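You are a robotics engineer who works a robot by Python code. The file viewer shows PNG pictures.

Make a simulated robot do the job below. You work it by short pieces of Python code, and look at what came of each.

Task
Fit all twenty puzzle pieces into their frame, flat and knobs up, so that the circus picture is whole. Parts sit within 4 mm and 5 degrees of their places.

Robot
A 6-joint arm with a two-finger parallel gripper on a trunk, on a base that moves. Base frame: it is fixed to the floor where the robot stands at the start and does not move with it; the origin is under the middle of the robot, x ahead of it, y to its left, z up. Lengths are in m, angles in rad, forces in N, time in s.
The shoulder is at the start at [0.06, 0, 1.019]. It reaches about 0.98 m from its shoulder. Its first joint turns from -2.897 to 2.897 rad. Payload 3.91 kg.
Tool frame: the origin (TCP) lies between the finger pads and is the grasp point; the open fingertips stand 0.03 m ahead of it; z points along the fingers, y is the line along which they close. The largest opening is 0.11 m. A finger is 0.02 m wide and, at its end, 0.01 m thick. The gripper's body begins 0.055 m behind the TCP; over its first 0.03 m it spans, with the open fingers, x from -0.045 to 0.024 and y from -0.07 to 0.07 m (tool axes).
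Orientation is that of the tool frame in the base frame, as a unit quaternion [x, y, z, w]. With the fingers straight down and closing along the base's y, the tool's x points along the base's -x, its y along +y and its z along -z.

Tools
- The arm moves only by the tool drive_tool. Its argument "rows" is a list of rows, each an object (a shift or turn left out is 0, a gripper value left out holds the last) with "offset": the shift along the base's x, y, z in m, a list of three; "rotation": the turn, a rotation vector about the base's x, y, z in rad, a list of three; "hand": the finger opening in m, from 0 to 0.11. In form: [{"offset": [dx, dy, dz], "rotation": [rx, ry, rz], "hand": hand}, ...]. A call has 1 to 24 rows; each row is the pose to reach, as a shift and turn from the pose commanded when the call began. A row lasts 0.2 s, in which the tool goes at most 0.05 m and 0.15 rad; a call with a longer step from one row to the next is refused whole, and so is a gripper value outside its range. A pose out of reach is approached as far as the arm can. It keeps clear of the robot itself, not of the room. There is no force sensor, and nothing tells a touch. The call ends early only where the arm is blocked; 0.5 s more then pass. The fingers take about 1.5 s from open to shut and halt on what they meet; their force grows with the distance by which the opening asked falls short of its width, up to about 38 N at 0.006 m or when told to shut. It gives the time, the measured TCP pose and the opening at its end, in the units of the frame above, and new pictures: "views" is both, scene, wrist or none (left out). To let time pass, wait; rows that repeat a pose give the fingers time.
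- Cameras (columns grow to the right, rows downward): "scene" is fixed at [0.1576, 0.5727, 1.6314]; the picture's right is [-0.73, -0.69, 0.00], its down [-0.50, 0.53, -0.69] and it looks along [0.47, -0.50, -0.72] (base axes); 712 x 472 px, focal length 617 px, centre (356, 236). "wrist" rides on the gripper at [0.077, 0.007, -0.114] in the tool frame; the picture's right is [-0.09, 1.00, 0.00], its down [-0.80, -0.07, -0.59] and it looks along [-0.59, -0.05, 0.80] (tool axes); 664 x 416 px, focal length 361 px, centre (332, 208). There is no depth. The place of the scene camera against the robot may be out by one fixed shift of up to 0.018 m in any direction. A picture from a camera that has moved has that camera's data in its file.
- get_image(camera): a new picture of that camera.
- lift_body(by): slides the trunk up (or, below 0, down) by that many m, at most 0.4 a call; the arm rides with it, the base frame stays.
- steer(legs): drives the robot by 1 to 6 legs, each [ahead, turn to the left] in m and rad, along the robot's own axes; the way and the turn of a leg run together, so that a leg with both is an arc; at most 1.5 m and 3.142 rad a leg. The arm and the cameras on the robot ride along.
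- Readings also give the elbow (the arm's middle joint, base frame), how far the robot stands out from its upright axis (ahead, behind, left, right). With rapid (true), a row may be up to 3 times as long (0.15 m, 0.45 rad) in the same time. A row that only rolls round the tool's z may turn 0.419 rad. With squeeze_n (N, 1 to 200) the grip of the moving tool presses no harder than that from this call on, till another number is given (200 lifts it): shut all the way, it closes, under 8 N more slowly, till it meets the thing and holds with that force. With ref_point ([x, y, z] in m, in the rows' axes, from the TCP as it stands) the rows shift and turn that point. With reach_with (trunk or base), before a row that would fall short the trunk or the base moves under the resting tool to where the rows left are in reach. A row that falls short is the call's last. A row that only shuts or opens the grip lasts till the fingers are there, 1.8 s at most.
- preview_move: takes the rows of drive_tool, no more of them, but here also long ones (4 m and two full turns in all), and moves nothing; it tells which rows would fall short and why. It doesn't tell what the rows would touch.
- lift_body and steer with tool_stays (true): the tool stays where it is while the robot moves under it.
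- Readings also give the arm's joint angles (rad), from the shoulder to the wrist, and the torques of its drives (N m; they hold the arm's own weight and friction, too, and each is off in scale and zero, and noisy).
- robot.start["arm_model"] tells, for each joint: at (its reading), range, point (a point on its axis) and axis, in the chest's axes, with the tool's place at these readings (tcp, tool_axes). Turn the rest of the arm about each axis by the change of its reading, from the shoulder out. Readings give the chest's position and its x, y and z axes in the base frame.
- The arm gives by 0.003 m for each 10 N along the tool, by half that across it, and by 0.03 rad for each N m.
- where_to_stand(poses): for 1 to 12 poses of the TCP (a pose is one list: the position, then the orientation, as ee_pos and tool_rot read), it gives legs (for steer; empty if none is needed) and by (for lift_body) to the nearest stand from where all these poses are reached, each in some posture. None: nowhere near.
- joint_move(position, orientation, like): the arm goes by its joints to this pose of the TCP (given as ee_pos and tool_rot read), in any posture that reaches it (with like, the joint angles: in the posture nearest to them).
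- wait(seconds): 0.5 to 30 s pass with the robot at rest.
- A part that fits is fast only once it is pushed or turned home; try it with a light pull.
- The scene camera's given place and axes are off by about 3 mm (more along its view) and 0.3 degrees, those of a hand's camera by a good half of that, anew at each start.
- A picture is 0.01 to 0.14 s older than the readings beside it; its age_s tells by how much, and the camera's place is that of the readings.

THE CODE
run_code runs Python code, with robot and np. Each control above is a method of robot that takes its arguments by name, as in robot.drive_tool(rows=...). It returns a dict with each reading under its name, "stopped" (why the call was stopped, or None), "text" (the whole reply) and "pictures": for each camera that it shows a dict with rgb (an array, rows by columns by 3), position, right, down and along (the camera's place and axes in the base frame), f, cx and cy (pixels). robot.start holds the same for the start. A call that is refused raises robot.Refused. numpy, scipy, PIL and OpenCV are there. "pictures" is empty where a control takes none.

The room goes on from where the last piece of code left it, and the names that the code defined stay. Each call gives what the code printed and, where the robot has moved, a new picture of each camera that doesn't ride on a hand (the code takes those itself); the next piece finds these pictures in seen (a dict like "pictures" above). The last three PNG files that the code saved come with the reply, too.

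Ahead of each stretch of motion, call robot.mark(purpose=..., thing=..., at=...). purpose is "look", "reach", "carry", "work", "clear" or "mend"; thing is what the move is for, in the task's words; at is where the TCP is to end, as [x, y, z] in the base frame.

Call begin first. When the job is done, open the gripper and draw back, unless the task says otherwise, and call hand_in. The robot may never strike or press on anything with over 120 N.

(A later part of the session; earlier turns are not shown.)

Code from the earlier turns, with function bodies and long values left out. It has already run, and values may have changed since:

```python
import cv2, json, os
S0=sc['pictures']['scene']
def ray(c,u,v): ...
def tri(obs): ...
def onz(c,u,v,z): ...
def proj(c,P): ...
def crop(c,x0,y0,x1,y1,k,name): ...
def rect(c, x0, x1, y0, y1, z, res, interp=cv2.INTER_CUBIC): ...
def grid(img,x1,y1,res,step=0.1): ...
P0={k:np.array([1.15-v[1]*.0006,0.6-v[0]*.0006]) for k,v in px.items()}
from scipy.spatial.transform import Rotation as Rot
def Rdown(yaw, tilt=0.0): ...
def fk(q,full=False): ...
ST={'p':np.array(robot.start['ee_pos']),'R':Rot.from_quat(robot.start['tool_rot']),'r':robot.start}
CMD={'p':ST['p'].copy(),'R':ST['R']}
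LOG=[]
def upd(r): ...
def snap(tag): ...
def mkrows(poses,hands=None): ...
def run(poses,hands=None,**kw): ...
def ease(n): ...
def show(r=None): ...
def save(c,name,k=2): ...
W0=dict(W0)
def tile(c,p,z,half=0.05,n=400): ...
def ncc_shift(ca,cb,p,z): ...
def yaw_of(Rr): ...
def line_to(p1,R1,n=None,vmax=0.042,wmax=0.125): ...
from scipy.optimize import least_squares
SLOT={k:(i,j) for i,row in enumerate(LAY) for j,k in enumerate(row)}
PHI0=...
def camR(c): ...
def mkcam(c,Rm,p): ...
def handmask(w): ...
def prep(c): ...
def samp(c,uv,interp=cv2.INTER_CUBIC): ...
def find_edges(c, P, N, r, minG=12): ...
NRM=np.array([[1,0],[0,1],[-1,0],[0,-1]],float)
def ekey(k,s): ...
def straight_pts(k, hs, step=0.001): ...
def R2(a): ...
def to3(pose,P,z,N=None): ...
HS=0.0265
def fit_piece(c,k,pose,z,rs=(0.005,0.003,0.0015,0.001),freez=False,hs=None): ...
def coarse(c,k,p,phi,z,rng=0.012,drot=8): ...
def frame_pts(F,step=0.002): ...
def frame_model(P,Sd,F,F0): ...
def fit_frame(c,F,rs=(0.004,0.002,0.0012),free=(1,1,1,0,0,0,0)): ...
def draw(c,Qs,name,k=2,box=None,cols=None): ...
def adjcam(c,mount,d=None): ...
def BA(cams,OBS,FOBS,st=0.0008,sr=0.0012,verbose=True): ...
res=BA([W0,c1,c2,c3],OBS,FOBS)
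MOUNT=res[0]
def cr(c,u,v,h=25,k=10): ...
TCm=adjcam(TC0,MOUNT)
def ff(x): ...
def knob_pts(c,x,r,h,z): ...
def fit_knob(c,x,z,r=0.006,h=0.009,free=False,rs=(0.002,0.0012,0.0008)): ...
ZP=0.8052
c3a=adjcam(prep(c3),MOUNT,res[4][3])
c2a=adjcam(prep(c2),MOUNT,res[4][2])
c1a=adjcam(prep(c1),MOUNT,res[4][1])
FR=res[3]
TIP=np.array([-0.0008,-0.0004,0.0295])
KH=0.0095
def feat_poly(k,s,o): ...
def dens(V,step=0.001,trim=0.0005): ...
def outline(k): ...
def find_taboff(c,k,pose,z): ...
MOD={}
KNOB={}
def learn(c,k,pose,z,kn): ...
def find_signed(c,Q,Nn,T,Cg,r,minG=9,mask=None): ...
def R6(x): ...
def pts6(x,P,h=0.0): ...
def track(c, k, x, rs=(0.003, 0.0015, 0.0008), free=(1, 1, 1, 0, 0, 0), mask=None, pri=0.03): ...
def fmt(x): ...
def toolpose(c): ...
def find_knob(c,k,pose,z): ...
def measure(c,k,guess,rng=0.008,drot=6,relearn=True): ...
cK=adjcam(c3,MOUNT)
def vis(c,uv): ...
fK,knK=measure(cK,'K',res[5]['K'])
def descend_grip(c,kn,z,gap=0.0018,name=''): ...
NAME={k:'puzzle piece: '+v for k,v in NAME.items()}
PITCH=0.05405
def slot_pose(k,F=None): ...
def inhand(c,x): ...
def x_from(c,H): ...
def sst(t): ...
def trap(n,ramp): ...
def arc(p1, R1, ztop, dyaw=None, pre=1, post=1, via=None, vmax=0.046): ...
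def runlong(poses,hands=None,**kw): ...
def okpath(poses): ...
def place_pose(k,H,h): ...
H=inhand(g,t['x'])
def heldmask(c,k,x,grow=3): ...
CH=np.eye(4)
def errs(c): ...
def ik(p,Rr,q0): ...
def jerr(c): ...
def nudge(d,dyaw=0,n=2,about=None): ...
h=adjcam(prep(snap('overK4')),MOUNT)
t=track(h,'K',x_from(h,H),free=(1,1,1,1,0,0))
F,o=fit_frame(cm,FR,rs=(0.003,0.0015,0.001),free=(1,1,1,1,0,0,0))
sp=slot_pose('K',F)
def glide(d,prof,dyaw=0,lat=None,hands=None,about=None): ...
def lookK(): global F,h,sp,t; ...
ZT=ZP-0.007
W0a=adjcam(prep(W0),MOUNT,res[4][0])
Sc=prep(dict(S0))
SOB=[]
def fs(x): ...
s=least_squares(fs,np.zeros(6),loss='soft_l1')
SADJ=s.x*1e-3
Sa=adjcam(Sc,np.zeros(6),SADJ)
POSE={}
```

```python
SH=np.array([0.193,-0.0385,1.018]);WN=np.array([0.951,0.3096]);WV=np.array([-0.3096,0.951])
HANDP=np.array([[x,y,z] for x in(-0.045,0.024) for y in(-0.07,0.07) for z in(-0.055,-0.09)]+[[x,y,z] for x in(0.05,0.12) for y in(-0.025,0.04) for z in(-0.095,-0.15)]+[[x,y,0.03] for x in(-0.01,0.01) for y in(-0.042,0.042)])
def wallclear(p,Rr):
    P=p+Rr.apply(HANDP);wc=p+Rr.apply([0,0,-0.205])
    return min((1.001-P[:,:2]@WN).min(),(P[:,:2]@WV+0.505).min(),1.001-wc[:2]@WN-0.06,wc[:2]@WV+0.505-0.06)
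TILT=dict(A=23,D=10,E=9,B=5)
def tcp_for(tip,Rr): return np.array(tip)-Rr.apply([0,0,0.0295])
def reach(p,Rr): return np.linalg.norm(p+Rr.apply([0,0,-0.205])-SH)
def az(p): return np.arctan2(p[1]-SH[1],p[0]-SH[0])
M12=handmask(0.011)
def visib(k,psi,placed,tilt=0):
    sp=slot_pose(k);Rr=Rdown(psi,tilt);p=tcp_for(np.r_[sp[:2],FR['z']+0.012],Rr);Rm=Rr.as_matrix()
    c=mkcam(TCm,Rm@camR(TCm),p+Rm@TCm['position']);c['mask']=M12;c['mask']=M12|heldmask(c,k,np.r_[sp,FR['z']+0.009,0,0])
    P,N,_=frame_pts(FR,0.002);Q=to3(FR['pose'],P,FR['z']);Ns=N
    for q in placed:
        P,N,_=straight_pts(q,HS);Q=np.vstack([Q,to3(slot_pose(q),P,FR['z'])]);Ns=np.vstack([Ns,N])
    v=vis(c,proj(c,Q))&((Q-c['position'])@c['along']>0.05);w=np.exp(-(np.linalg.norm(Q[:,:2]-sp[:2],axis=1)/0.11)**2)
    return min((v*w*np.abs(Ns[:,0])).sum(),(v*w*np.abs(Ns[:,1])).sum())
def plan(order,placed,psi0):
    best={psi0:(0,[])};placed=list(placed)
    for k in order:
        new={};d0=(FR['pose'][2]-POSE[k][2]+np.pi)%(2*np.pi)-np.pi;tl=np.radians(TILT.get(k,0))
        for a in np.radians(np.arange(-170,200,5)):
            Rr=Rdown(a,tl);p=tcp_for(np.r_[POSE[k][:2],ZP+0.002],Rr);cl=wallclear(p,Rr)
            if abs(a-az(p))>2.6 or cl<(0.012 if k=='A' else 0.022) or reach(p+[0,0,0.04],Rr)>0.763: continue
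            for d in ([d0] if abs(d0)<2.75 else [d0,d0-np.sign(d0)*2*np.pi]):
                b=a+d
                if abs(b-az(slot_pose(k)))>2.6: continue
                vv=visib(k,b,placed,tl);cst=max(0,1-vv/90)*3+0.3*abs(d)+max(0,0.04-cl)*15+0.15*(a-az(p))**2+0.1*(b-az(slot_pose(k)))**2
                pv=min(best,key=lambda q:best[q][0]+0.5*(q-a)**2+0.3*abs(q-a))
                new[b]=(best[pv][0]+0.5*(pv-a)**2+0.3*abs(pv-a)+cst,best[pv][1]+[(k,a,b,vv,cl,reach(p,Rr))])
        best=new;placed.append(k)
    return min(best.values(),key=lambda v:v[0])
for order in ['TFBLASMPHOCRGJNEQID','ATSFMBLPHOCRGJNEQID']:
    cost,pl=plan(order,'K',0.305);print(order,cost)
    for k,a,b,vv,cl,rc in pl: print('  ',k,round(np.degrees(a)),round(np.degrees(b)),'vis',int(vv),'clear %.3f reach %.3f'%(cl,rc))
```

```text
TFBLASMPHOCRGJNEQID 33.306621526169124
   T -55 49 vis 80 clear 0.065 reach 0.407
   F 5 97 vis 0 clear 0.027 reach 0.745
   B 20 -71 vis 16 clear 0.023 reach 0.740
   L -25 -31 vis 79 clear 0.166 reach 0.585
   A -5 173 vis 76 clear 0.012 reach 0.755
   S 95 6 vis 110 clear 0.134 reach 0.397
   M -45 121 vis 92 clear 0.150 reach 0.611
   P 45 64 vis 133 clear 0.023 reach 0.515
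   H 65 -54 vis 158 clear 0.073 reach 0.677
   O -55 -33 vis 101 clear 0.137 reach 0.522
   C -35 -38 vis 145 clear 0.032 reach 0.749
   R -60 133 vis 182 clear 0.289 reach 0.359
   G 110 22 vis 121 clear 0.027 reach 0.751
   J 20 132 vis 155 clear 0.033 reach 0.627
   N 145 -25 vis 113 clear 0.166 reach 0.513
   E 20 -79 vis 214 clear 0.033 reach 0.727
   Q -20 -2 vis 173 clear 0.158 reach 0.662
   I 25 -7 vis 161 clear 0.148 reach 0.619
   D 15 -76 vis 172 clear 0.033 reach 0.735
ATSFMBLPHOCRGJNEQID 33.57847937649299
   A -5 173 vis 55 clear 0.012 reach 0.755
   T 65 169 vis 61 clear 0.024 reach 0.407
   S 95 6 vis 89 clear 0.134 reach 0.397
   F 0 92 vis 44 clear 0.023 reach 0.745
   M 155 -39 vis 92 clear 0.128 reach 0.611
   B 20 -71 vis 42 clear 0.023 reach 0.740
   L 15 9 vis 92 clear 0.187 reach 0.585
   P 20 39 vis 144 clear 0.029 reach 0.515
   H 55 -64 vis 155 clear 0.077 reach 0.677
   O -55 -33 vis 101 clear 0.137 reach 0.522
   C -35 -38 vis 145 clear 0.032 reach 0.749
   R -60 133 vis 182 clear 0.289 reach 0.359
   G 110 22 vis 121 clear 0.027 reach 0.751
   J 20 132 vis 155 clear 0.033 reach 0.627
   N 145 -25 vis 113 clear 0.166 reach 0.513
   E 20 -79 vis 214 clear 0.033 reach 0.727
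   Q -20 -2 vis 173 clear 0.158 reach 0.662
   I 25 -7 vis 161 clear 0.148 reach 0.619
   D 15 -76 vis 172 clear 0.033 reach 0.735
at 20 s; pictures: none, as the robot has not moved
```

```python
for order in ['TASOCNEFMRQBPGILHJD','TSAOCNEQRMFPBLHGJID','TASMFPBLHOCRGJNEQID']:
    cost,pl=plan(order,'K',0.305);print(order,cost)
    print('; '.join('%s %d>%d v%d'%(k,round(np.degrees(a)),round(np.degrees(b)),vv) for k,a,b,vv,cl,rc in pl))
```

```text
TASOCNEFMRQBPGILHJD 28.90135290622289
T -55>49 v80; A -5>173 v76; S 140>51 v77; O 55>77 v136; C 110>107 v90; N 135>-35 v121; E 20>-79 v141; F 0>92 v77; M 90>-104 v150; R -115>78 v98; Q 35>53 v92; B 20>-71 v56; P -40>-21 v143; G 30>-58 v119; I -5>-37 v135; L 0>-6 v91; H 20>-99 v197; J -90>22 v148; D 20>-71 v179
TSAOCNEQRMFPBLHGJID 26.947451341864834
T -50>54 v78; S 65>-24 v101; A -5>173 v124; O 115>137 v114; C 130>127 v159; N 145>-25 v113; E 20>-79 v141; Q -50>-32 v94; R -30>163 v149; M 165>-29 v139; F 0>92 v146; P 35>54 v157; B 20>-71 v97; L 0>-6 v91; H 60>-59 v160; G 5>-83 v184; J -70>42 v104; I 45>13 v137; D 20>-71 v179
TASMFPBLHOCRGJNEQID 30.522069936362257
T -55>49 v80; A -5>173 v76; S 140>51 v77; M 125>-69 v54; F 0>92 v95; P 25>44 v104; B 20>-71 v83; L -20>-26 v91; H 20>-99 v123; O -80>-58 v129; C -60>-63 v165; R -70>123 v164; G 110>22 v121; J 20>132 v155; N 145>-25 v113; E 20>-79 v214; Q -20>-2 v173; I 25>-7 v161; D 15>-76 v172
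at 20 s; pictures: none, as the robot has not moved
```

```python
ORDER='TSAOCNEQRMFPBLHGJID'
cost,pl=plan(ORDER,'K',0.305);PLAN={k:(a,b) for k,a,b,*_ in pl}
PLACED={}   # piece -> offset from its slot in frame axes (dU,dV,dphi)
BR=np.array([0.43,0.345,0.225]);BR/=np.linalg.norm(BR)
def placed_pose(k,Fp,o):
    i,j=SLOT[k];return np.r_[Fp[:2]+R2(Fp[2])@(np.array([(1.5-i)*PITCH,(2-j)*PITCH])+o[:2]),Fp[2]+o[2]]
def knobmask(c,items):
    m=np.zeros(c['mask'].shape,np.uint8);a=np.linspace(0,6.28,24);Cc=np.c_[np.cos(a),np.sin(a),0*a]*0.0072
    for kn,z in items:
        P=np.vstack([Cc+np.r_[kn,z],Cc+np.r_[kn,z+0.0105]])
        if ((P-c['position'])@c['along']).min()>0.04: cv2.fillConvexPoly(m,cv2.convexHull(np.round(proj(c,P)).astype(np.int32)),1)
    return m
def frame_obs(c,Fp,z,r,mask):
    P,N,Sd=frame_pts(FR,0.0015);Q,Nn=to3(Fp,P,z,N);v=vis(c,proj(c,Q))&((Q-c['position'])@c['along']>0.05)
    if v.sum()<3: return np.zeros((0,2)),np.zeros((0,2)),np.zeros((0,2)),np.zeros(0,int)
    P,Q,Nn,Sd=P[v],Q[v],Nn[v],Sd[v]
    col=samp(c,proj(c,Q-Nn*(0.002+r))[None])[0];ch=col-np.outer(col@BR,BR);L=np.linalg.norm(ch,axis=1)+1e-6
    uv,Np,ok=find_signed(c,Q,Nn,np.cross([0,0,1.],Nn),-ch/L[:,None],r,8,mask);ok&=L>30
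    return P[ok],uv[ok],Np[ok],Sd[ok]
def register(c,mask=None,rs=(0.003,0.0015,0.0009,0.0007),start=None,sp=0.00025):
    prep(c);mask=np.zeros_like(c['mask']) if mask is None else mask
    ks=[k for k in PLACED if (np.r_[slot_pose(k)[:2],FR['z']]-c['position'])@c['along']>0.07 and vis(c,proj(c,to3(slot_pose(k),MOD[k]['P'],FR['z']))).sum()>25]
    x=np.zeros(4+3*len(ks));x[:4]=0 if start is None else start;ctr=toolpose(c)[0][:2]
    def un(x):
        a=x[2]*0.005;Fp=np.r_[ctr+R2(a)@(FR['pose'][:2]-ctr)+x[:2]*1e-3,FR['pose'][2]+a]
        return Fp,FR['z']+x[3]*1e-3,{k:PLACED[k]+x[4+3*i:7+3*i]*[1e-3,1e-3,0.02] for i,k in enumerate(ks)}
    for it,r in enumerate(rs):
        Fp,z,O=un(x);m=mask|knobmask(c,[(p[:2]+R2(p[2])@KNOB[k],z) for k in PLACED for p in [placed_pose(k,Fp,O.get(k,PLACED[k]))]])
        fo=frame_obs(c,Fp,z,r,m);obs={}
        for k in ks:
            M=MOD[k];Q,Nn=to3(placed_pose(k,Fp,O[k]),M['P'],z,M['N']);uv,Np,ok=find_signed(c,Q,Nn,np.cross([0,0,1.],Nn),M['C'],r,mask=m);obs[k]=(M['P'][ok],uv[ok],Np[ok])
        def f(x):
            Fp,z,O=un(x);o=[((proj(c,to3(Fp,fo[0],z))-fo[1])*fo[2]).sum(1)]
            o+=[((proj(c,to3(placed_pose(k,Fp,O[k]),obs[k][0],z))-obs[k][1])*obs[k][2]).sum(1) for k in ks]
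            return np.concatenate(o)
        e=f(x);fsn=0.3 if r<0.0012 else 1.0
        for _ in range(3):
            w=1/np.sqrt(1+(f(x)/fsn)**2);pw=np.r_[1/1.5,1/1.5,1/0.5,1/1.0,np.tile([1e-3/sp,1e-3/sp,1e-3/sp],len(ks))*(3 if it==0 else 1)]
            s=least_squares(lambda x:np.r_[f(x)*w/0.7,x*pw],x,max_nfev=4);x=s.x
    Fp,z,O=un(x);e=f(x);inl=np.abs(e)<0.6;cov=np.linalg.inv(s.jac.T@s.jac);sd=np.sqrt(np.diag(cov))
    return dict(Fp=Fp,z=z,O=O,x=x[:4],sd=sd[:4],rms=float(np.sqrt(np.mean(e[inl]**2))),inl=float(inl.mean()),nf=len(fo[0]),n={k:len(obs[k][0]) for k in ks},uv=np.vstack([fo[1]]+[obs[k][1] for k in ks])[inl],fo=fo,ef=e[:len(fo[0])])
for c in [c1a,c2a]+[adjcam(c,MOUNT) for c in LOG if c['tag'] in('overK','overK4','K')]:
    m=heldmask(c,'K',x_from(c,H)) if 'K' in c['tag'] else None
    R_=register(c,m);sd_=R_['fo'][3]
    # signed offsets of the found print edge from the model edge, mm
    out={}
    for q in range(8):
        if (sd_==q).sum()>5:
            pts_=np.array([onz(c,u,v,R_['z'])[:2] for u,v in R_['fo'][1][sd_==q]]);loc=(pts_-R_['Fp'][:2])@R2(R_['Fp'][2]);out[q]=round(float(np.median((loc-R_['fo'][0][sd_==q])@NRM[q%4])*1e3),2)
    print(c['tag'],np.round(R_['x'],2),np.round(R_['sd'],2),round(R_['rms'],2),R_['nf'],out)
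```

```text
frame1 [ 0.25  0.17 -0.1  -0.21] [0.05 0.05 0.08 0.08] 0.22 927 {0: 0.01, 1: 0.19, 2: 0.29, 3: 0.22, 4: -0.07, 5: -0.11, 6: -0.18, 7: -0.11}
aftersteer [ 0.37  0.35 -0.09 -0.83] [0.4  0.23 0.16 0.84] 0.2 399 {0: 0.04, 3: 0.23, 4: -0.03, 7: -0.16}
overK [ 2.64  0.67 -0.1  -2.89] [0.38 0.26 0.14 0.61] 0.24 284 {0: 0.23, 1: 0.48, 4: -0.09, 5: -0.02}
overK4 [ 1.22  0.36  0.05 -2.87] [0.37 0.27 0.14 0.6 ] 0.23 290 {0: 0.19, 1: 0.55, 4: -0.09, 5: -0.02}
K [ 2.43  1.42  0.26 -3.45] [0.36 0.26 0.14 0.55] 0.23 312 {0: 0.17, 1: 0.37, 4: -0.07, 5: -0.05}
K [ 2.76  1.6   0.15 -2.38] [0.39 0.28 0.14 0.59] 0.23 281 {0: 0.19, 1: 0.49, 4: -0.09, 5: -0.01}
at 20 s; pictures: none, as the robot has not moved
```

```python
FR.update(a=0.10835,b=0.1354,bw=0.016);PITCH=0.054
def register(c,mask=None,rs=(0.003,0.0015,0.0009,0.0007),sp=0.00025,z0=None,sz=1.0):
    prep(c);mask=np.zeros_like(c['mask']) if mask is None else mask
    ks=[k for k in PLACED if (np.r_[slot_pose(k)[:2],FR['z']]-c['position'])@c['along']>0.07 and vis(c,proj(c,to3(slot_pose(k),MOD[k]['P'],FR['z']))).sum()>25]
    x=np.zeros(5+3*len(ks));ctr=toolpose(c)[0][:2];z0=FR['z'] if z0 is None else z0
    def un(x):
        a=x[2]*0.005;Fp=np.r_[ctr+R2(a)@(FR['pose'][:2]-ctr)+x[:2]*1e-3,FR['pose'][2]+a]
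        return Fp,z0+x[3]*1e-3,{k:PLACED[k]+x[5+3*i:8+3*i]*[1e-3,1e-3,0.02] for i,k in enumerate(ks)}
    for it,r in enumerate(rs):
        Fp,z,O=un(x);m=mask|knobmask(c,[(p[:2]+R2(p[2])@KNOB[k],z) for k in PLACED for p in [placed_pose(k,Fp,O.get(k,PLACED[k]))]])
        fo=frame_obs(c,Fp,z,r,m);obs={};Nf=NRM[fo[3]%4]*np.where(fo[3]>=4,-1,1)[:,None]
        for k in ks:
            M=MOD[k];Q,Nn=to3(placed_pose(k,Fp,O[k]),M['P'],z+DZP,M['N']);uv,Np,ok=find_signed(c,Q,Nn,np.cross([0,0,1.],Nn),M['C'],r,mask=m);obs[k]=(M['P'][ok],uv[ok],Np[ok])
        def f(x):
            Fp,z,O=un(x);o=[((proj(c,to3(Fp,fo[0]+Nf*x[4]*1e-3,z))-fo[1])*fo[2]).sum(1)]
            o+=[((proj(c,to3(placed_pose(k,Fp,O[k]),obs[k][0],z+DZP))-obs[k][1])*obs[k][2]).sum(1) for k in ks]
            return np.concatenate(o)
        fsn=0.3 if r<0.0012 else 1.0;sg=np.r_[np.full(len(fo[0]),1.3),np.full(sum(len(obs[k][0]) for k in ks),0.6)]
        for _ in range(3):
            w=1/np.sqrt(1+(f(x)/fsn)**2);pw=np.r_[1/1.5,1/1.5,1/0.5,1/sz,1/0.3,np.tile([1e-3/sp]*3,len(ks))*(3 if it==0 else 1)]
            s=least_squares(lambda x:np.r_[f(x)*w/sg,x*pw],x,max_nfev=4);x=s.x
    Fp,z,O=un(x);e=f(x);inl=np.abs(e)<0.6;cov=np.linalg.inv(s.jac.T@s.jac);sd=np.sqrt(np.diag(cov))
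    return dict(Fp=Fp,z=z,O=O,x=x[:5],sd=sd[:5],rms=float(np.sqrt(np.mean(e[inl]**2))),inl=float(inl.mean()),nf=len(fo[0]),n={k:len(obs[k][0]) for k in ks},uv=np.vstack([fo[1]]+[obs[k][1] for k in ks])[inl],fo=fo,ef=e[:len(fo[0])])
DZP=0.0
def frame_pts(F,step=0.002,bev=0.0005):
    P=[];N=[];Sd=[]
    for o in (0,1):
        A=F['a']+(F['bw']-bev if o else bev);B=F['b']+(F['bw']-bev if o else bev)
        for s in range(4):
            n=NRM[s];e=np.array([0,1.]) if s%2==0 else np.array([1.,0]);h,l=(A,B) if s%2==0 else (B,A)
            t=np.arange(-l+0.003,l-0.0025,step);P+=list(n*h+t[:,None]*e);N+=[n if o else -n]*len(t);Sd+=[s+4*o]*len(t)
    return np.array(P),np.array(N),np.array(Sd)
def zcorr(c):
    # how much higher the camera really is than its reading, from the other two readings
    pc,_=toolpose(c);T=CH@fk(np.array(c['joints']));return (pc[2]+c['ee'][2]+T[2,3]+0.0003)/3-pc[2]
for c in [c1a]+[adjcam(c,MOUNT) for c in LOG if c['tag'] in('overK','overK4','K')]:
    K_='K' in c['tag'];m=heldmask(c,'K',x_from(c,H)) if K_ else None
    R_=register(c,m,z0=FR['z']-(zcorr(c) if K_ else 0),sz=0.6)
    print(c['tag'],np.round(R_['x'],2),np.round(R_['sd'],2),round(R_['rms'],2),R_['nf'])
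    if K_:
        t=track(c,'K',x_from(c,H),free=(1,1,1,1,0,0));sp=placed_pose('K',R_['Fp'],np.zeros(3));print('   ',np.round((t['x'][:2]-sp[:2])@R2(sp[2])*1e3,2),'dz',round((t['x'][3]-R_['z'])*1e3,2))
# profile down the far inner wall
v=np.arange(-0.02,0.06,0.002);Q=to3(R_['Fp'],np.c_[np.full(len(v),FR['a']),v],R_['z']);ds=np.arange(-0.002,0.0125,0.0005)
I=samp(c,proj(c,Q[:,None]-ds[None,:,None]*np.array([0,0,1.])));print(np.c_[ds*1e3,I.mean(0)].round(1).T)
```

```text
frame1 [ 0.2   0.14 -0.08 -0.09  0.02] [0.08 0.08 0.12 0.14 0.05] 0.14 924
overK [ 1.27  0.1  -0.04  0.12  0.08] [0.38 0.23 0.24 0.57 0.06] 0.19 279
    [0.77 2.42] dz 8.4
overK4 [-0.01 -0.2   0.04 -0.03  0.07] [0.38 0.25 0.23 0.57 0.06] 0.21 286
    [-1.06 -2.2 ] dz 10.39
K [0.61 0.4  0.22 0.07 0.1 ] [0.39 0.25 0.23 0.57 0.05] 0.19 304
    [-1.7  -2.55] dz 3.2
K [1.23 0.85 0.11 0.17 0.09] [0.4  0.25 0.23 0.57 0.06] 0.18 278
    [-0.92 -0.7 ] dz 2.04
[[ -2.   -1.5  -1.   -0.5   0.    0.5   1.    1.5   2.    2.5   3.    3.5   4.    4.5   5.    5.5   6.    6.5   7.    7.5   8.    8.5   9.    9.5  10.   10.5
   11.   11.5  12. ]
 [125.3 156.6 181.6 190.3 177.1 152.1 136.1 132.9 134.4 135.7 136.1 135.9 135.9 135.8 133.3 125.9 117.5 114.9 116.6 118.8 121.  123.3 125.4 128.4 132.2 135.9
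  138.8 141.4 144. ]
 [163.9 175.  180.2 173.8 151.7 122.9 106.7 104.4 106.9 108.9 109.8 110.  110.3 110.6 108.6 101.4  93.1  90.3  91.8  93.5  95.3  97.2  98.7 101.2 104.5 107.7
  110.2 112.6 114.9]
 [186.2 181.1 168.1 146.  113.6  80.3  63.8  62.8  66.7  69.8  71.4  72.   72.7  73.5  72.2  65.9  58.3  56.   57.6  59.1  60.6  61.9  62.9  64.7  67.2  69.7
   71.5  73.   74.6]]
at 20 s; pictures: none, as the robot has not moved
```

```python
def locate(k,tag,pr=True):
    global H
    c=adjcam(prep(snap(tag+k)),MOUNT);xp=x_from(c,H)
    t=track(c,k,xp,rs=(0.002,0.001,0.0007),free=(1,1,1,1,0,0));t6=track(c,k,t['x'],rs=(0.0008,0.0007),free=(1,1,1,1,1,1))
    G=register(c,heldmask(c,k,t['x']),z0=FR['z']-zcorr(c),sz=0.6);sp=placed_pose(k,G['Fp'],np.zeros(3))
    e=np.r_[(t['x'][:2]-sp[:2])@R2(sp[2]),(t['x'][2]-sp[2]+np.pi)%(2*np.pi)-np.pi];dz=t['x'][3]-G['z']-DZP
    pt,Rt=toolpose(c);true=pt-np.r_[G['x'][:2]*1e-3,G['z']-FR['z']]
    if pr:
        print('%s %s: off U %.2f V %.2f phi %.2f dz %.2f | tilt %.1f %.1f slip'%(tag,k,e[0]*1e3,e[1]*1e3,np.degrees(e[2]),dz*1e3,*np.degrees(t6['x'][4:])),np.round((t['x']-xp)[[0,1,3,2]]*[1e3,1e3,1e3,57.3],2),'fit %.2f n%d'%(t['rms'],t['n']),'| reg',np.round(G['x'],1),'sd',np.round(G['sd'][[0,1,3]],2),'rms %.2f inl %.2f'%(G['rms'],G['inl']),'| true-cmd',np.round((true-CMD['p'])*1e3,1))
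        print('     nb',{q:(np.round(o*[1e3,1e3,57.3],2).tolist(),G['n'][q]) for q,o in G['O'].items()},'tq',ST['r']['joint torques'])
    return dict(c=c,t=t,t6=t6,G=G,e=e,dz=dz,sp=sp,true=true,cmd=CMD['p'].copy(),about=t['x'][:2]-pt[:2])
r=glide([0.0006,0.0009,-0.003],[0.4,0.8,1.0],lat=[0.6,1,1.0]);show();Lc=locate('K','seat')
_=draw(Lc['c'],[],'a.png',5,(190,0,480,240))
```

```text
t 21.0 ee [0.5574, 0.3613, 0.8417] err mm [0.8 0.1 1.2] rot err deg [ 0.1   0.13 -0.1 ] w 0.0106 q [-1.189, 0.667, 0.0, 1.787, 0.003, 0.689, 0.525]
seat K: off U 0.66 V 0.74 phi 0.02 dz -1.04 | tilt 0.2 0.0 slip [ 0.14  0.03 -0.39  0.02] fit 0.21 n195 | reg [ 0.5  0.  -0.1  0.   0.1] sd [0.4  0.25 0.57] rms 0.19 inl 1.00 | true-cmd [ 0.8 -0.5  1.4]
     nb {} tq [1.11, -20.52, -0.84, -6.61, -0.09, 0.01, -0.03]
at 21 s; pictures: scene, a.png
```

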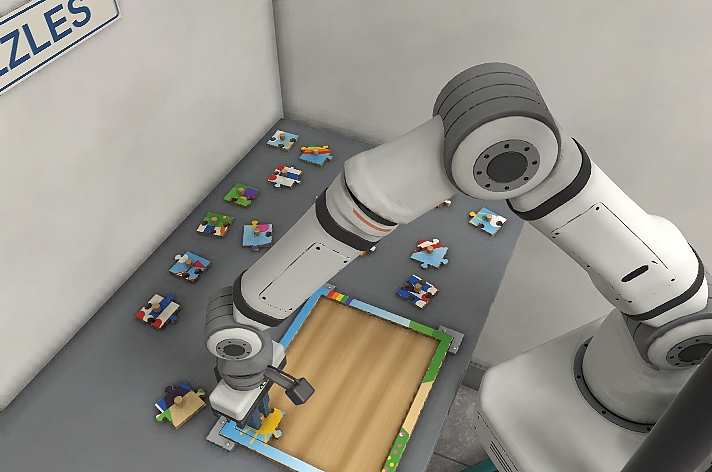

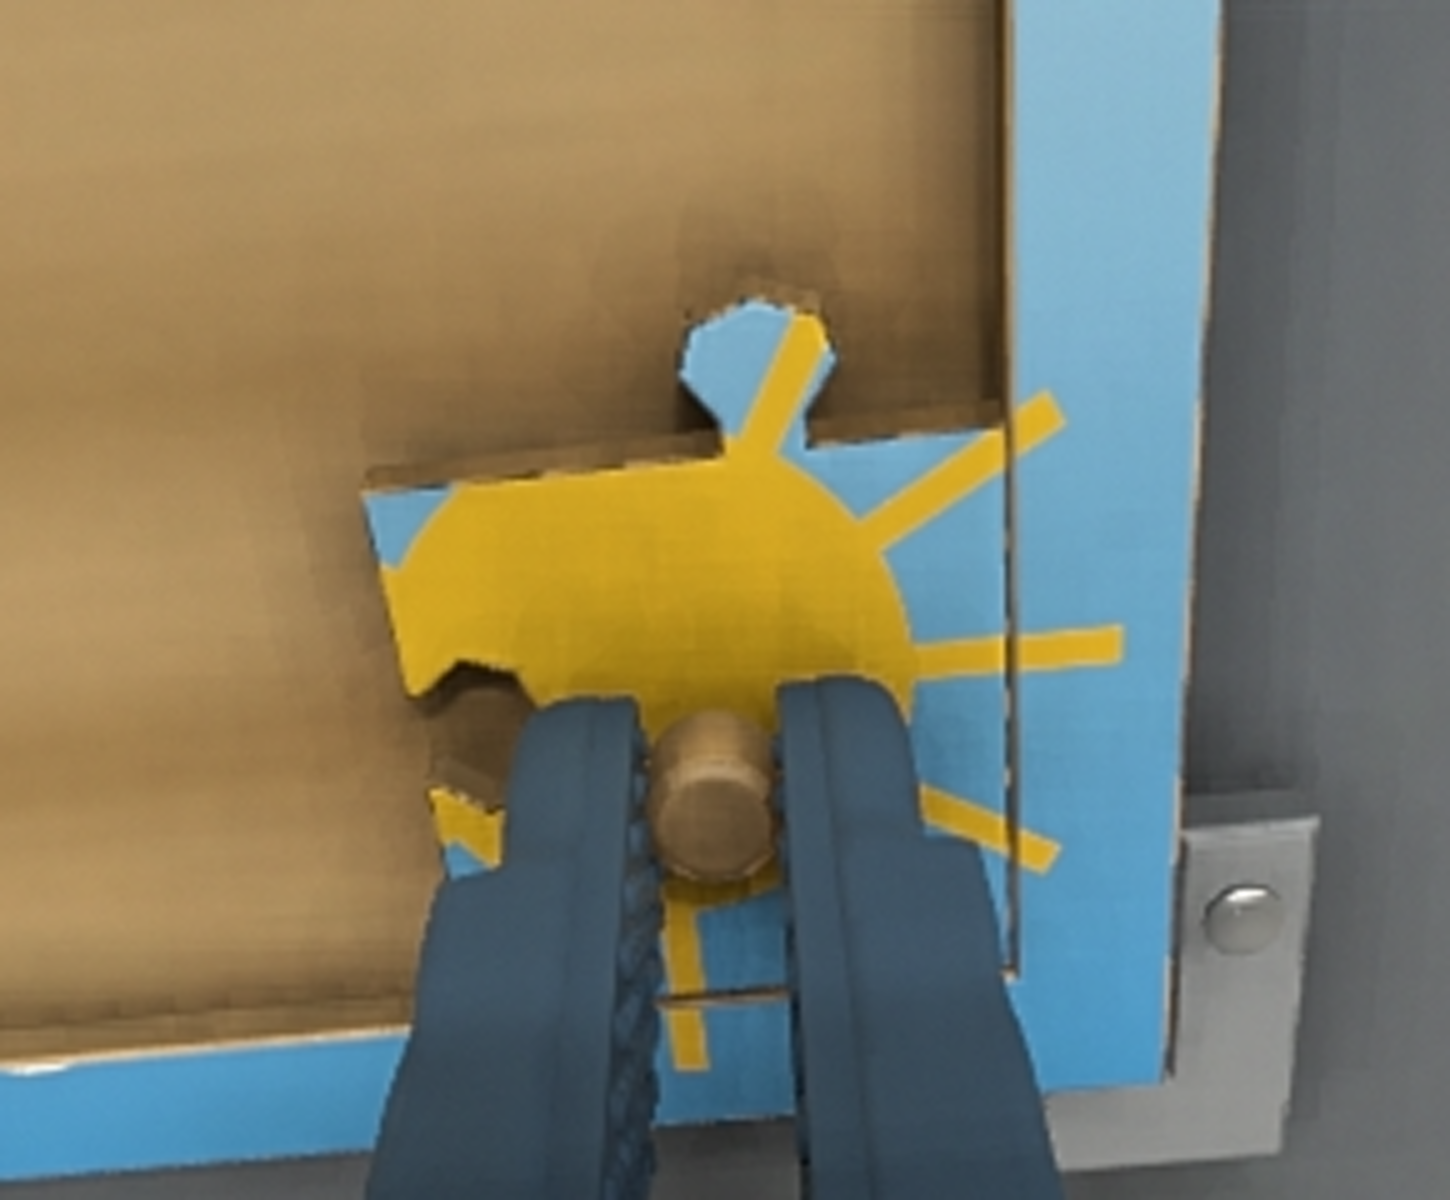

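```python
def arc(p1,R1,ztop,dyaw=None,via=None,vmax=0.046):
    p0=CMD['p'].copy();R0=CMD['R'];p1=np.array(p1,float)
    if dyaw is None: dyaw=(yaw_of(R1)-yaw_of(R0)+np.pi)%(2*np.pi)-np.pi
    rest=(R0.inv()*Rot.from_euler('z',-dyaw)*R1).as_rotvec();sink=ztop>p1[2]+0.008
    for n in range(7,60):
      for ramp in ((4,) if n<24 else (4,3,2,1.2)):
        post=2 if sink else 0;pr=1 if sink else 0
        s=np.r_[0,trap(n-1-post,4),np.ones(post)];sr=np.r_[trap(n-pr,ramp),np.ones(pr)];i=np.arange(1,n+1)
        xy=p0[:2]+s[:,None]*(p1-p0)[:2]
        if via is not None: xy=xy+(4*s*(1-s))[:,None]*np.array(via)
        up=1-(1-np.clip(i/3.,0,1))**2;dn=np.r_[np.ones(n-5),0.9,0.62,0.3,0.08,0]
        z=np.minimum(p0[2]+(ztop-p0[2])*up,p1[2]+(ztop-p1[2])*dn) if sink else p0[2]+(p1[2]-p0[2])*up
        poses=[(np.r_[xy[q],z[q]],Rot.from_euler('z',dyaw*sr[q])*R0*Rot.from_rotvec(rest*s[q])) for q in range(n)]
        al=[(p0,R0)]+poses
        if max(np.linalg.norm(a[0]-b[0]) for a,b in zip(al,al[1:]))<=vmax and max((a[1]*b[1].inv()).magnitude() for a,b in zip(al,al[1:]))<=0.1485: return poses
def via_for(p1,rmin=0.35):
    # bow the path outwards where a straight one would pass too near the shoulder
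    m=(CMD['p'][:2]+np.array(p1[:2]))/2;ts=np.linspace(0.15,0.85,15);u=(m-SH[:2])/np.linalg.norm(m-SH[:2])
    for b in np.arange(0,0.15,0.01):
        P=CMD['p'][:2]+ts[:,None]*(np.array(p1[:2])-CMD['p'][:2])+(4*ts*(1-ts))[:,None]*u*b
        if np.linalg.norm(P-SH[:2],axis=1).min()>=min(rmin,np.linalg.norm(CMD['p'][:2]-SH[:2]),np.linalg.norm(np.array(p1[:2])-SH[:2])): return u*b
    return u*b
YAW={'cur':yaw_of(CMD['R'])}
def unwrap_to(a): return a-YAW['cur']
def goto(k,release=True,hov=0.048):
    global CUR
    a=PLAN[k][0];R1=Rdown(a,np.radians(TILT.get(k,0)));kn=POSE[k][:2]+R2(POSE[k][2])@KNOB.get(k,np.zeros(2))
    pg=tcp_for(np.r_[kn,ZP+0.002],R1);p1=pg+[0,0,hov]
    if TILT.get(k,0): p1=pg-R1.apply([0,0,hov])
    poses=arc(p1,R1,p1[2],dyaw=a-YAW['cur'],via=via_for(p1))
    cl=min(wallclear(*q) for q in poses);print('to',k,len(poses),'rows, wall clearance %.3f'%cl)
    if cl<0.008 or not okpath(poses): return None
    hands=[0.026]+[0.06]*(len(poses)-1)
    if release:
        robot.mark(purpose='clear',thing=NAME[CUR],at=[float(v) for v in poses[0][0]])
        run([(CMD['p'].copy(),CMD['R'])],[0.024])
    robot.mark(purpose='reach',thing=NAME[k],at=[float(v) for v in pg])
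    r=runlong(poses,hands);YAW['cur']=a;CUR=k
    c=adjcam(prep(snap('hover'+k)),MOUNT);errs(c)
    f,kn=measure(c,k,POSE[k]);print('  vs map',np.round((f['pose']-POSE[k])*[1e3,1e3,57.3],1))
    _=draw(c,[to3(f['pose'],MOD[k]['P'],f['z']),knob_pts(c,kn,0.006,KH,f['z'])[0]],'hover.png',3,(130,0,530,240))
    return dict(c=c,f=f,kn=kn)
PLACED['K']=np.array([0.0002,0.0006,0.0]);CUR='K'
HV=goto('T')
```

```text
to T 18 rows, wall clearance 0.061
  fk-cmd [ 1.2 -0.5  0.3] ee-cmd [ 1.  -1.  -0.2] cam-cmd [ 0.7 -1.2 -0.5]
T pose [ 558.  -213.9] -85.91 z 804.1 [49, 34, 34, 29] rms 0.17 knob local [1.4 0.7] e 0.08 34
  vs map [-2.  -0.4 -0.1]
at 26 s; pictures: scene, hover.png
```

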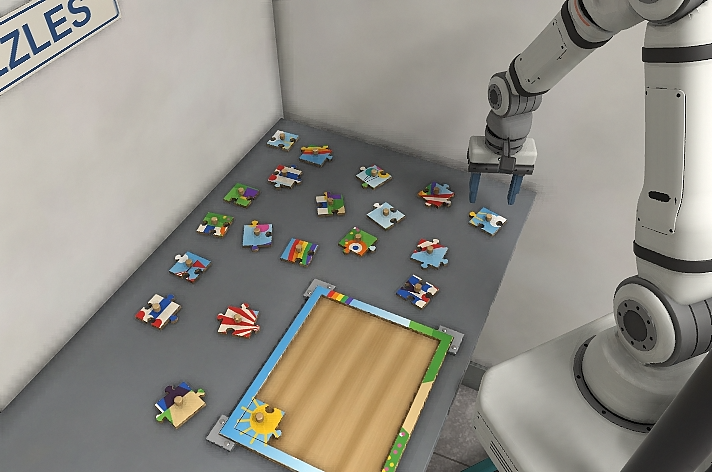

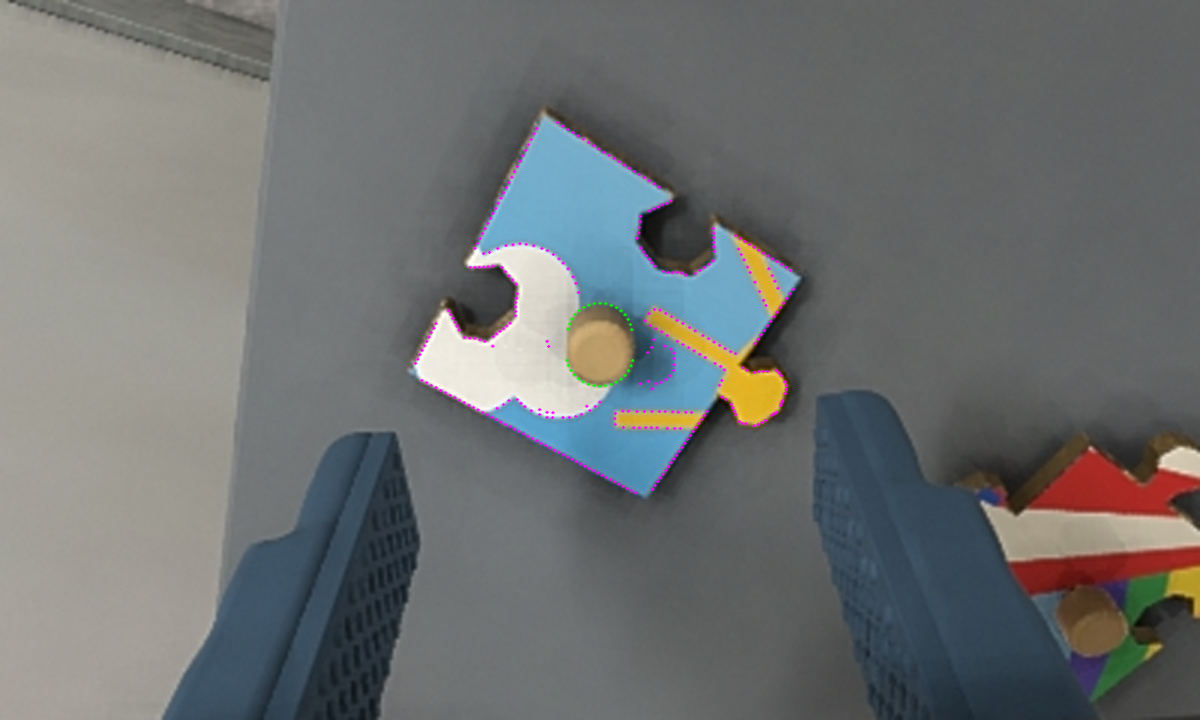

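```python
_learn0=learn
def learn(c,k,pose,z,kn):
    _learn0(c,k,pose,z,kn);M=MOD[k]
    a=samp(c,proj(c,to3(pose,M['P']+M['N']*0.0009,z))[None])[0];b=samp(c,proj(c,to3(pose,M['P']-M['N']*0.0009,z))[None])[0]
    cs=(a*b).sum(1)/np.linalg.norm(a,axis=1)/np.linalg.norm(b,axis=1);d=np.linalg.norm(a-b,axis=1)
    keep=(M['kind']<2)|~(((cs>0.997)&(d<60))|(d<18))
    MOD[k]={q:v[keep] for q,v in M.items()}
learn(HV['c'],'T',HV['f']['pose'],HV['f']['z'],HV['kn']);learn(cK,'K',fK['pose'],fK['z'],knK)
def grip(k,HV,gap=0.002,shift=0.0):
    global H,GR
    c=HV['c'];pt,Rt=toolpose(c);tl=np.radians(TILT.get(k,0))
    tip=pt+Rt@(TIP+[shift,0,0]);gap=gap+(0.0095-shift)*np.sin(tl);d=np.r_[HV['kn'],HV['f']['z']+gap]-tip
    zax=Rt[:,2];al=zax*(d[2]/zax[2]);la=d-al;p0=CMD['p'].copy()
    poses=[(p0+al*a+la*b,CMD['R']) for a,b in zip([0.2,0.52,0.8,0.95,1.0],[0.4,0.8,1,1,1])];poses.append(poses[-1])
    if not okpath(poses): return None
    robot.mark(purpose='reach',thing=NAME[k],at=[float(v) for v in p0+d])
    r=run(poses,[0.045,0.034,0.028,0.028,0.028,0.0],squeeze_n=22)
    g=adjcam(prep(snap('grip'+k)),MOUNT);pt,Rt=toolpose(g);tip=pt+Rt@(TIP+[shift,0,0]);ph=HV['f']['pose'][2];best=None
    for dx,dz in ((0,0),(0.0015,0),(-0.0015,0),(0,0.002)):
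        t=track(g,k,np.r_[tip[:2]-R2(ph)@KNOB[k]+Rt[:2,0]*dx,ph,tip[2]-gap-dz],free=(1,1,1,1,0,0))
        if t and (best is None or t['n']>best['n']): best=t
    t=best;t6=track(g,k,t['x'],rs=(0.0008,0.0007),free=(1,1,1,1,1,1));H=inhand(g,t['x'])
    print('grip',k,'w',r['width'],'descent',np.round(d*1e3,1),'knob-tip',np.round(np.r_[t['x'][:2]+R2(t['x'][2])@KNOB[k],t['x'][3]]*1e3-tip*1e3,1),'turned %.2f'%np.degrees(t['x'][2]-ph),'tilt',np.round(np.degrees(t6['x'][4:]),1),'fit %.2f n %d/%d'%(t['rms'],t['n'],t['nok']));errs(g)
    GR=dict(c=g,t=t);return 0.009<r['width']<0.0135 and t['n']>50
OFFS=np.array([0.0008,-0.0005,0.0])   # true tool minus commanded, at rest
HOV=0.0115
def carry(k,aim=np.zeros(2)):
    dy=(FR['pose'][2]-GR['t']['x'][2]+np.pi)%(2*np.pi)-np.pi;want=PLAN[k][1]-PLAN[k][0];dy+=2*np.pi*round((want-dy)/(2*np.pi))
    R1=Rot.from_euler('z',dy)*CMD['R'];sp=slot_pose(k)
    p1=np.r_[sp[:2]+R2(sp[2])@aim,FR['z']+HOV]-R1.apply(H[0])-OFFS
    poses=arc(p1,R1,CMD['p'][2]+0.038,dyaw=dy,via=via_for(p1));cl=min(wallclear(*q) for q in poses)
    print('carry',k,len(poses),'rows, turn %.0f, wall clearance %.3f'%(np.degrees(dy),cl))
    if cl<0.008 or not okpath(poses): return None
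    robot.mark(purpose='carry',thing=NAME[k],at=[float(p1[0]),float(p1[1]),float(p1[2]-HOV)])
    r=runlong(poses);YAW['cur']+=dy
    return locate(k,'over')
def view(L,name='a.png',marks=False):
    draw(L['c'],[L['G']['uv'],L['t']['uv']] if marks else [],name,3,(82,0,582,250))
if grip('T',HV):
    Lc=carry('T',np.array([0,0.0003]));view(Lc,marks=True)
```

```text
grip T w 0.0104 descent [ -2.2   0.3 -48.6] knob-tip [ 0.5 -1.  -2.1] turned 0.06 tilt [ 0.2 -0.1] fit 0.18 n 175/181
  fk-cmd [1.8 1.4 0.2] ee-cmd [0.8 0.  1.1] cam-cmd [1.4 0.2 1.1]
carry T 19 rows, turn 104, wall clearance 0.061
over T: off U -1.19 V -1.65 phi -0.22 dz 12.51 | tilt -0.5 0.3 slip [ 0.1   0.06 -0.34 -0.01] fit 0.23 n169 | reg [-1.2  0.6  0.  -0.3  0.1] sd [0.13 0.27 0.26] rms 0.16 inl 0.98 | true-cmd [ 0.3 -2.7  1.3]
     nb {'K': ([-0.03, 0.47, -0.04], 195)} tq [-0.19, -21.28, -0.84, -6.6, 0.01, -0.02, 0.01]
at 32 s; pictures: scene, a.png
```

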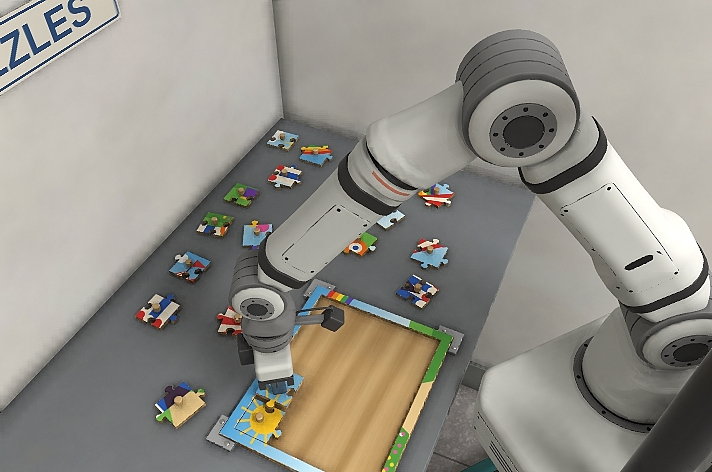

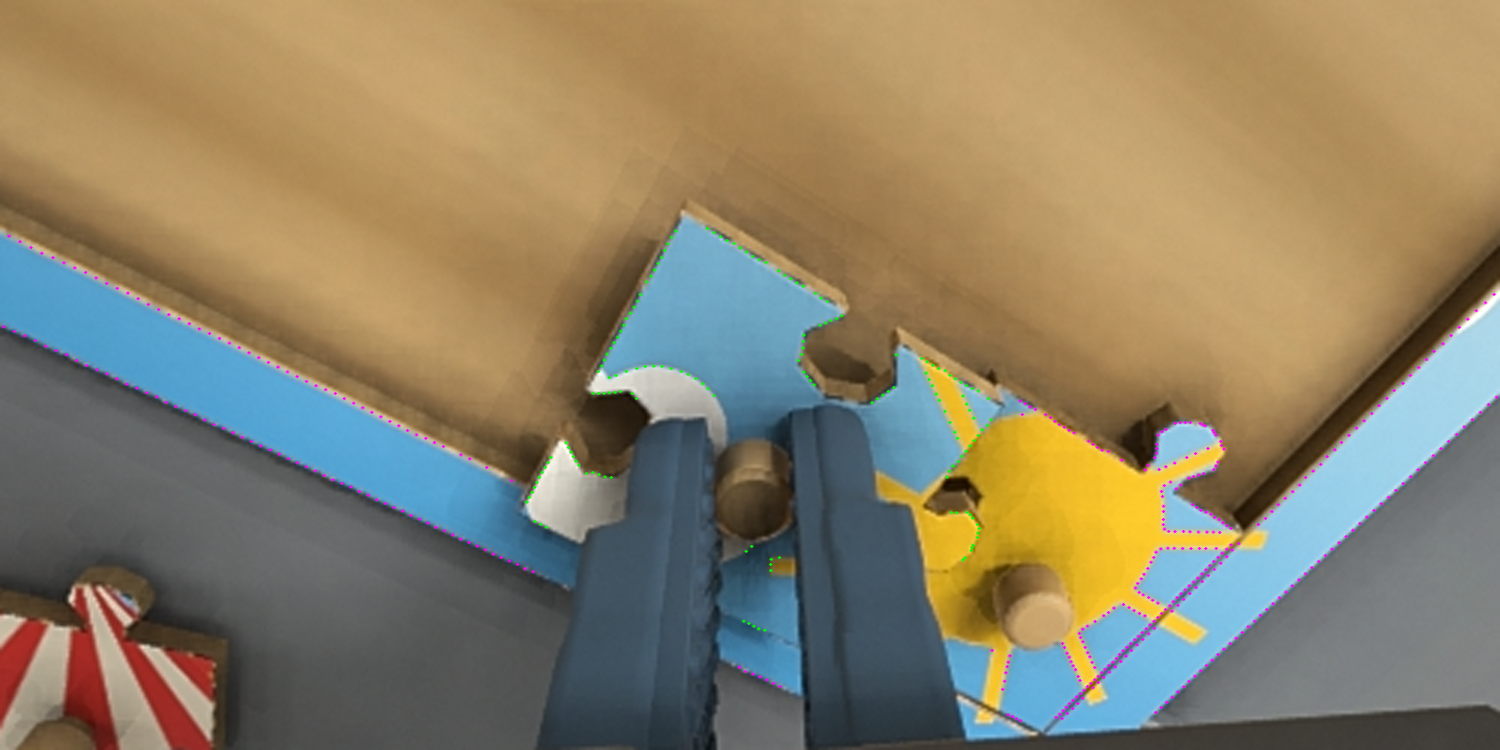

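```python
def corr(L,aim,gain=1.0):
    return np.r_[R2(L['sp'][2])@(aim[:2]-L['e'][:2])*gain,0],(aim[2]-L['e'][2])
aim=np.array([0,0.0003,0]);d,dy=corr(Lc,aim,0.3);d[2]=-0.0032;print(np.round(d*1e3,2))
r=glide(d,[0.35,0.7,0.92,1.0],dyaw=dy,about=Lc['about']);Lc=locate('T','low');errs(Lc['c'])
```

```text
[ 0.16  0.67 -3.2 ]
low T: off U -0.34 V -1.10 phi -0.27 dz 8.93 | tilt -0.6 0.3 slip [ 0.1   0.04 -0.35 -0.01] fit 0.22 n166 | reg [ 1.   1.2  0.1 -0.1  0.1] sd [0.13 0.27 0.26] rms 0.16 inl 0.98 | true-cmd [ 0.8 -2.6  1. ]
     nb {'K': ([-0.02, 0.49, -0.03], 193)} tq [0.52, -21.53, -0.83, -6.97, -0.09, 0.01, 0.02]
  fk-cmd [0.1 0.3 0.8] ee-cmd [ 1.1 -0.2  1.4] cam-cmd [ 1.7 -1.4  0.1]
at 33 s; pictures: scene
```

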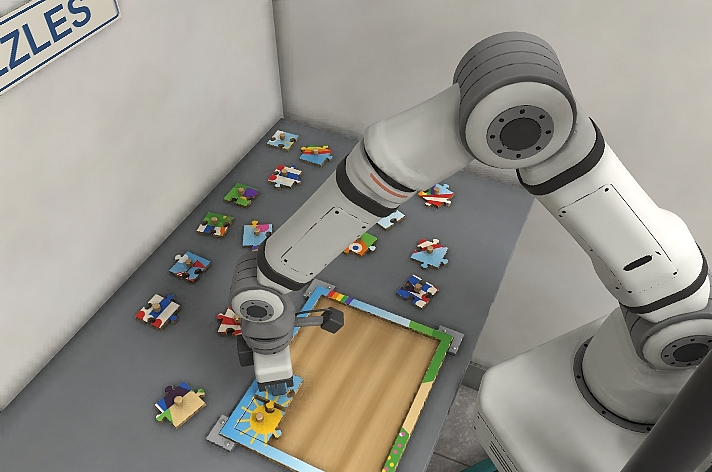

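```python
for c in LOG[-2:]: errs(adjcam(c,MOUNT))
d,dy=corr(Lc,aim,1.0);d[2]=-0.0008;print(np.round(d*1e3,2),dy)
r=glide(d,[0.45,0.85,1.0],dyaw=dy,about=Lc['about']);Lc=locate('T','low');errs(Lc['c'])
```

```text
fk-cmd [ 0.2 -0.5  1.2] ee-cmd [-0.4 -0.8  1.5] cam-cmd [-0.9 -2.1  0.2]
  fk-cmd [0.1 0.3 0.8] ee-cmd [ 1.1 -0.2  1.4] cam-cmd [ 1.7 -1.4  0.1]
[-0.12  1.43 -0.8 ] 0.004721074185668694
low T: off U 0.74 V 0.57 phi 0.23 dz 7.75 | tilt -0.5 0.2 slip [ 0.09  0.03 -0.32 -0.02] fit 0.22 n168 | reg [ 0.6  0.1  0.2 -0.1  0.1] sd [0.13 0.27 0.26] rms 0.14 inl 0.99 | true-cmd [ 1.4 -2.1  0.6]
     nb {'K': ([0.03, 0.53, 0.01], 187)} tq [0.18, -22.08, -0.67, -6.85, -0.08, 0.12, 0.05]
  fk-cmd [ 0.6 -0.1 -0.2] ee-cmd [ 1.3 -1.7  1.8] cam-cmd [ 1.9 -2.  -0.3]
at 34 s; pictures: scene
```

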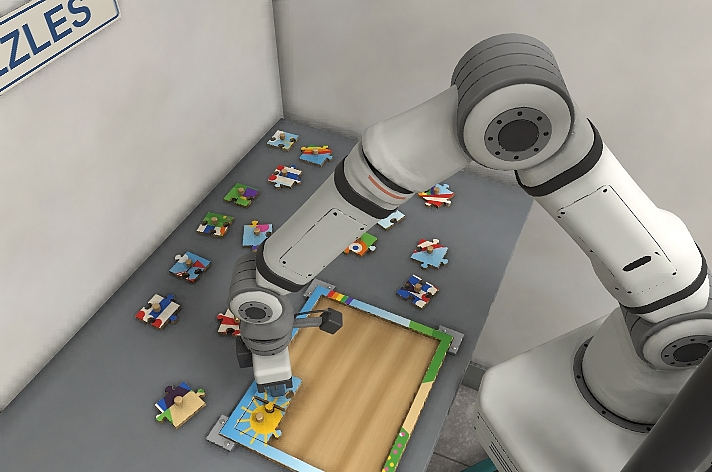

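```python
aim=np.array([-0.0001,0.0004,0]);d,dy=corr(Lc,aim,1.0);d[2]=-0.0042;print(np.round(d*1e3,2),dy)
r=glide(d,[0.0,0.15,0.55,1.0],lat=[0.7,1,1,1],dyaw=dy*0.7,about=Lc['about']);Lc=locate('T','in');errs(Lc['c']);view(Lc)
```

```text
[-0.75 -0.43 -4.2 ] -0.0039946120620584225
in T: off U -0.17 V 0.77 phi 0.25 dz 3.01 | tilt -1.0 0.5 slip [ 0.11  0.01 -0.37 -0.02] fit 0.23 n161 | reg [0.7 1.1 0.1 0.  0.2] sd [0.13 0.28 0.26] rms 0.15 inl 0.99 | true-cmd [ 1.2 -1.8  0.1]
     nb {'K': ([-0.02, 0.53, -0.07], 182)} tq [0.07, -21.33, -1.12, -7.15, 0.04, 0.01, 0.02]
  fk-cmd [ 1.1  0.1 -0.4] ee-cmd [1.  0.3 0.2] cam-cmd [ 1.9 -0.7  0.2]
at 35 s; pictures: scene, a.png
```

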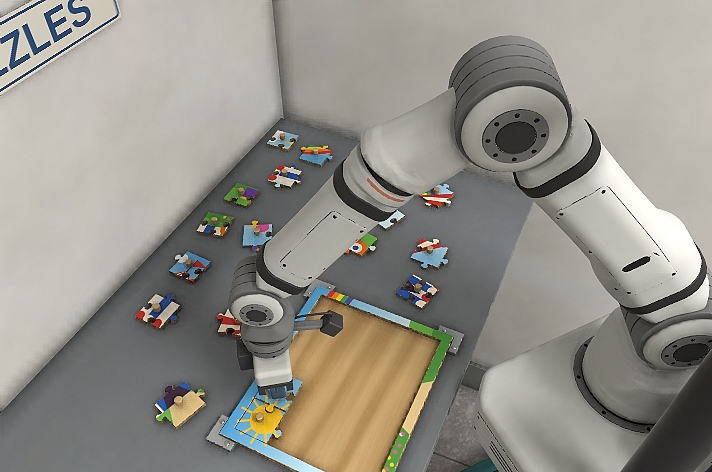

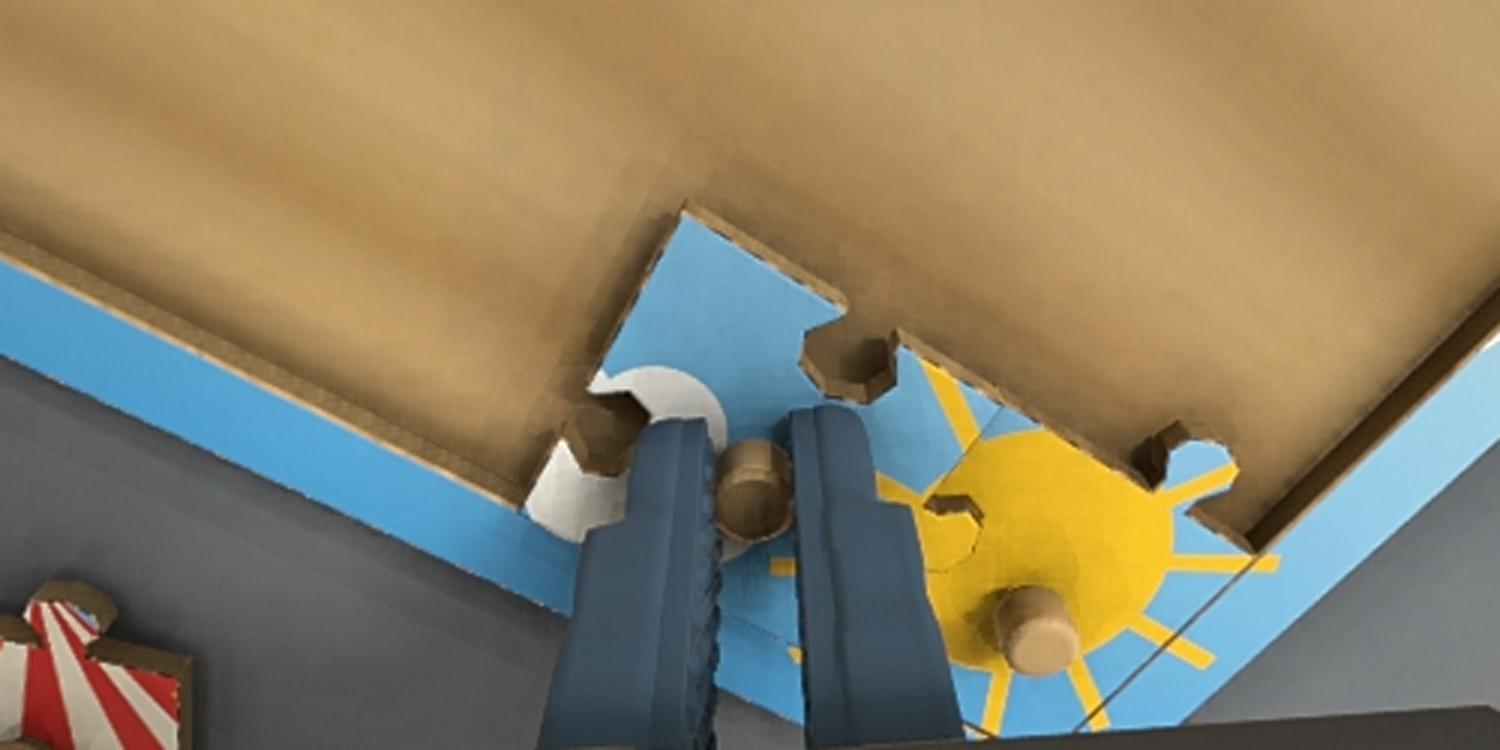

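```python
aim=np.array([0,0.0002,0]);d,dy=corr(Lc,aim,1.0);d[2]=-Lc['dz']-0.0006;print(np.round(d*1e3,2),dy)
r=glide(d,[0.45,0.85,1.0],lat=[0.8,1,1],dyaw=dy*0.5,about=Lc['about']);Lc=locate('T','seat');errs(Lc['c']);view(Lc)
```

```text
[ 0.34 -0.48 -3.61] -0.0044258650932298416
seat T: off U -0.14 V 0.50 phi -0.32 dz -0.01 | tilt -0.2 0.3 slip [-0.04 -0.11  0.07 -0.05] fit 0.22 n175 | reg [ 0.5  1.1 -0.  -0.2  0.2] sd [0.13 0.27 0.25] rms 0.14 inl 0.97 | true-cmd [ 1.1 -1.4  0.2]
     nb {'K': ([0.12, 0.38, 0.22], 181)} tq [0.25, -21.98, -1.05, -6.85, -0.09, 0.04, 0.0]
  fk-cmd [ 0.9  0.7 -0.4] ee-cmd [ 0.5 -0.2  0.4] cam-cmd [ 1.6 -0.3 -0.2]
at 36 s; pictures: scene, a.png
```

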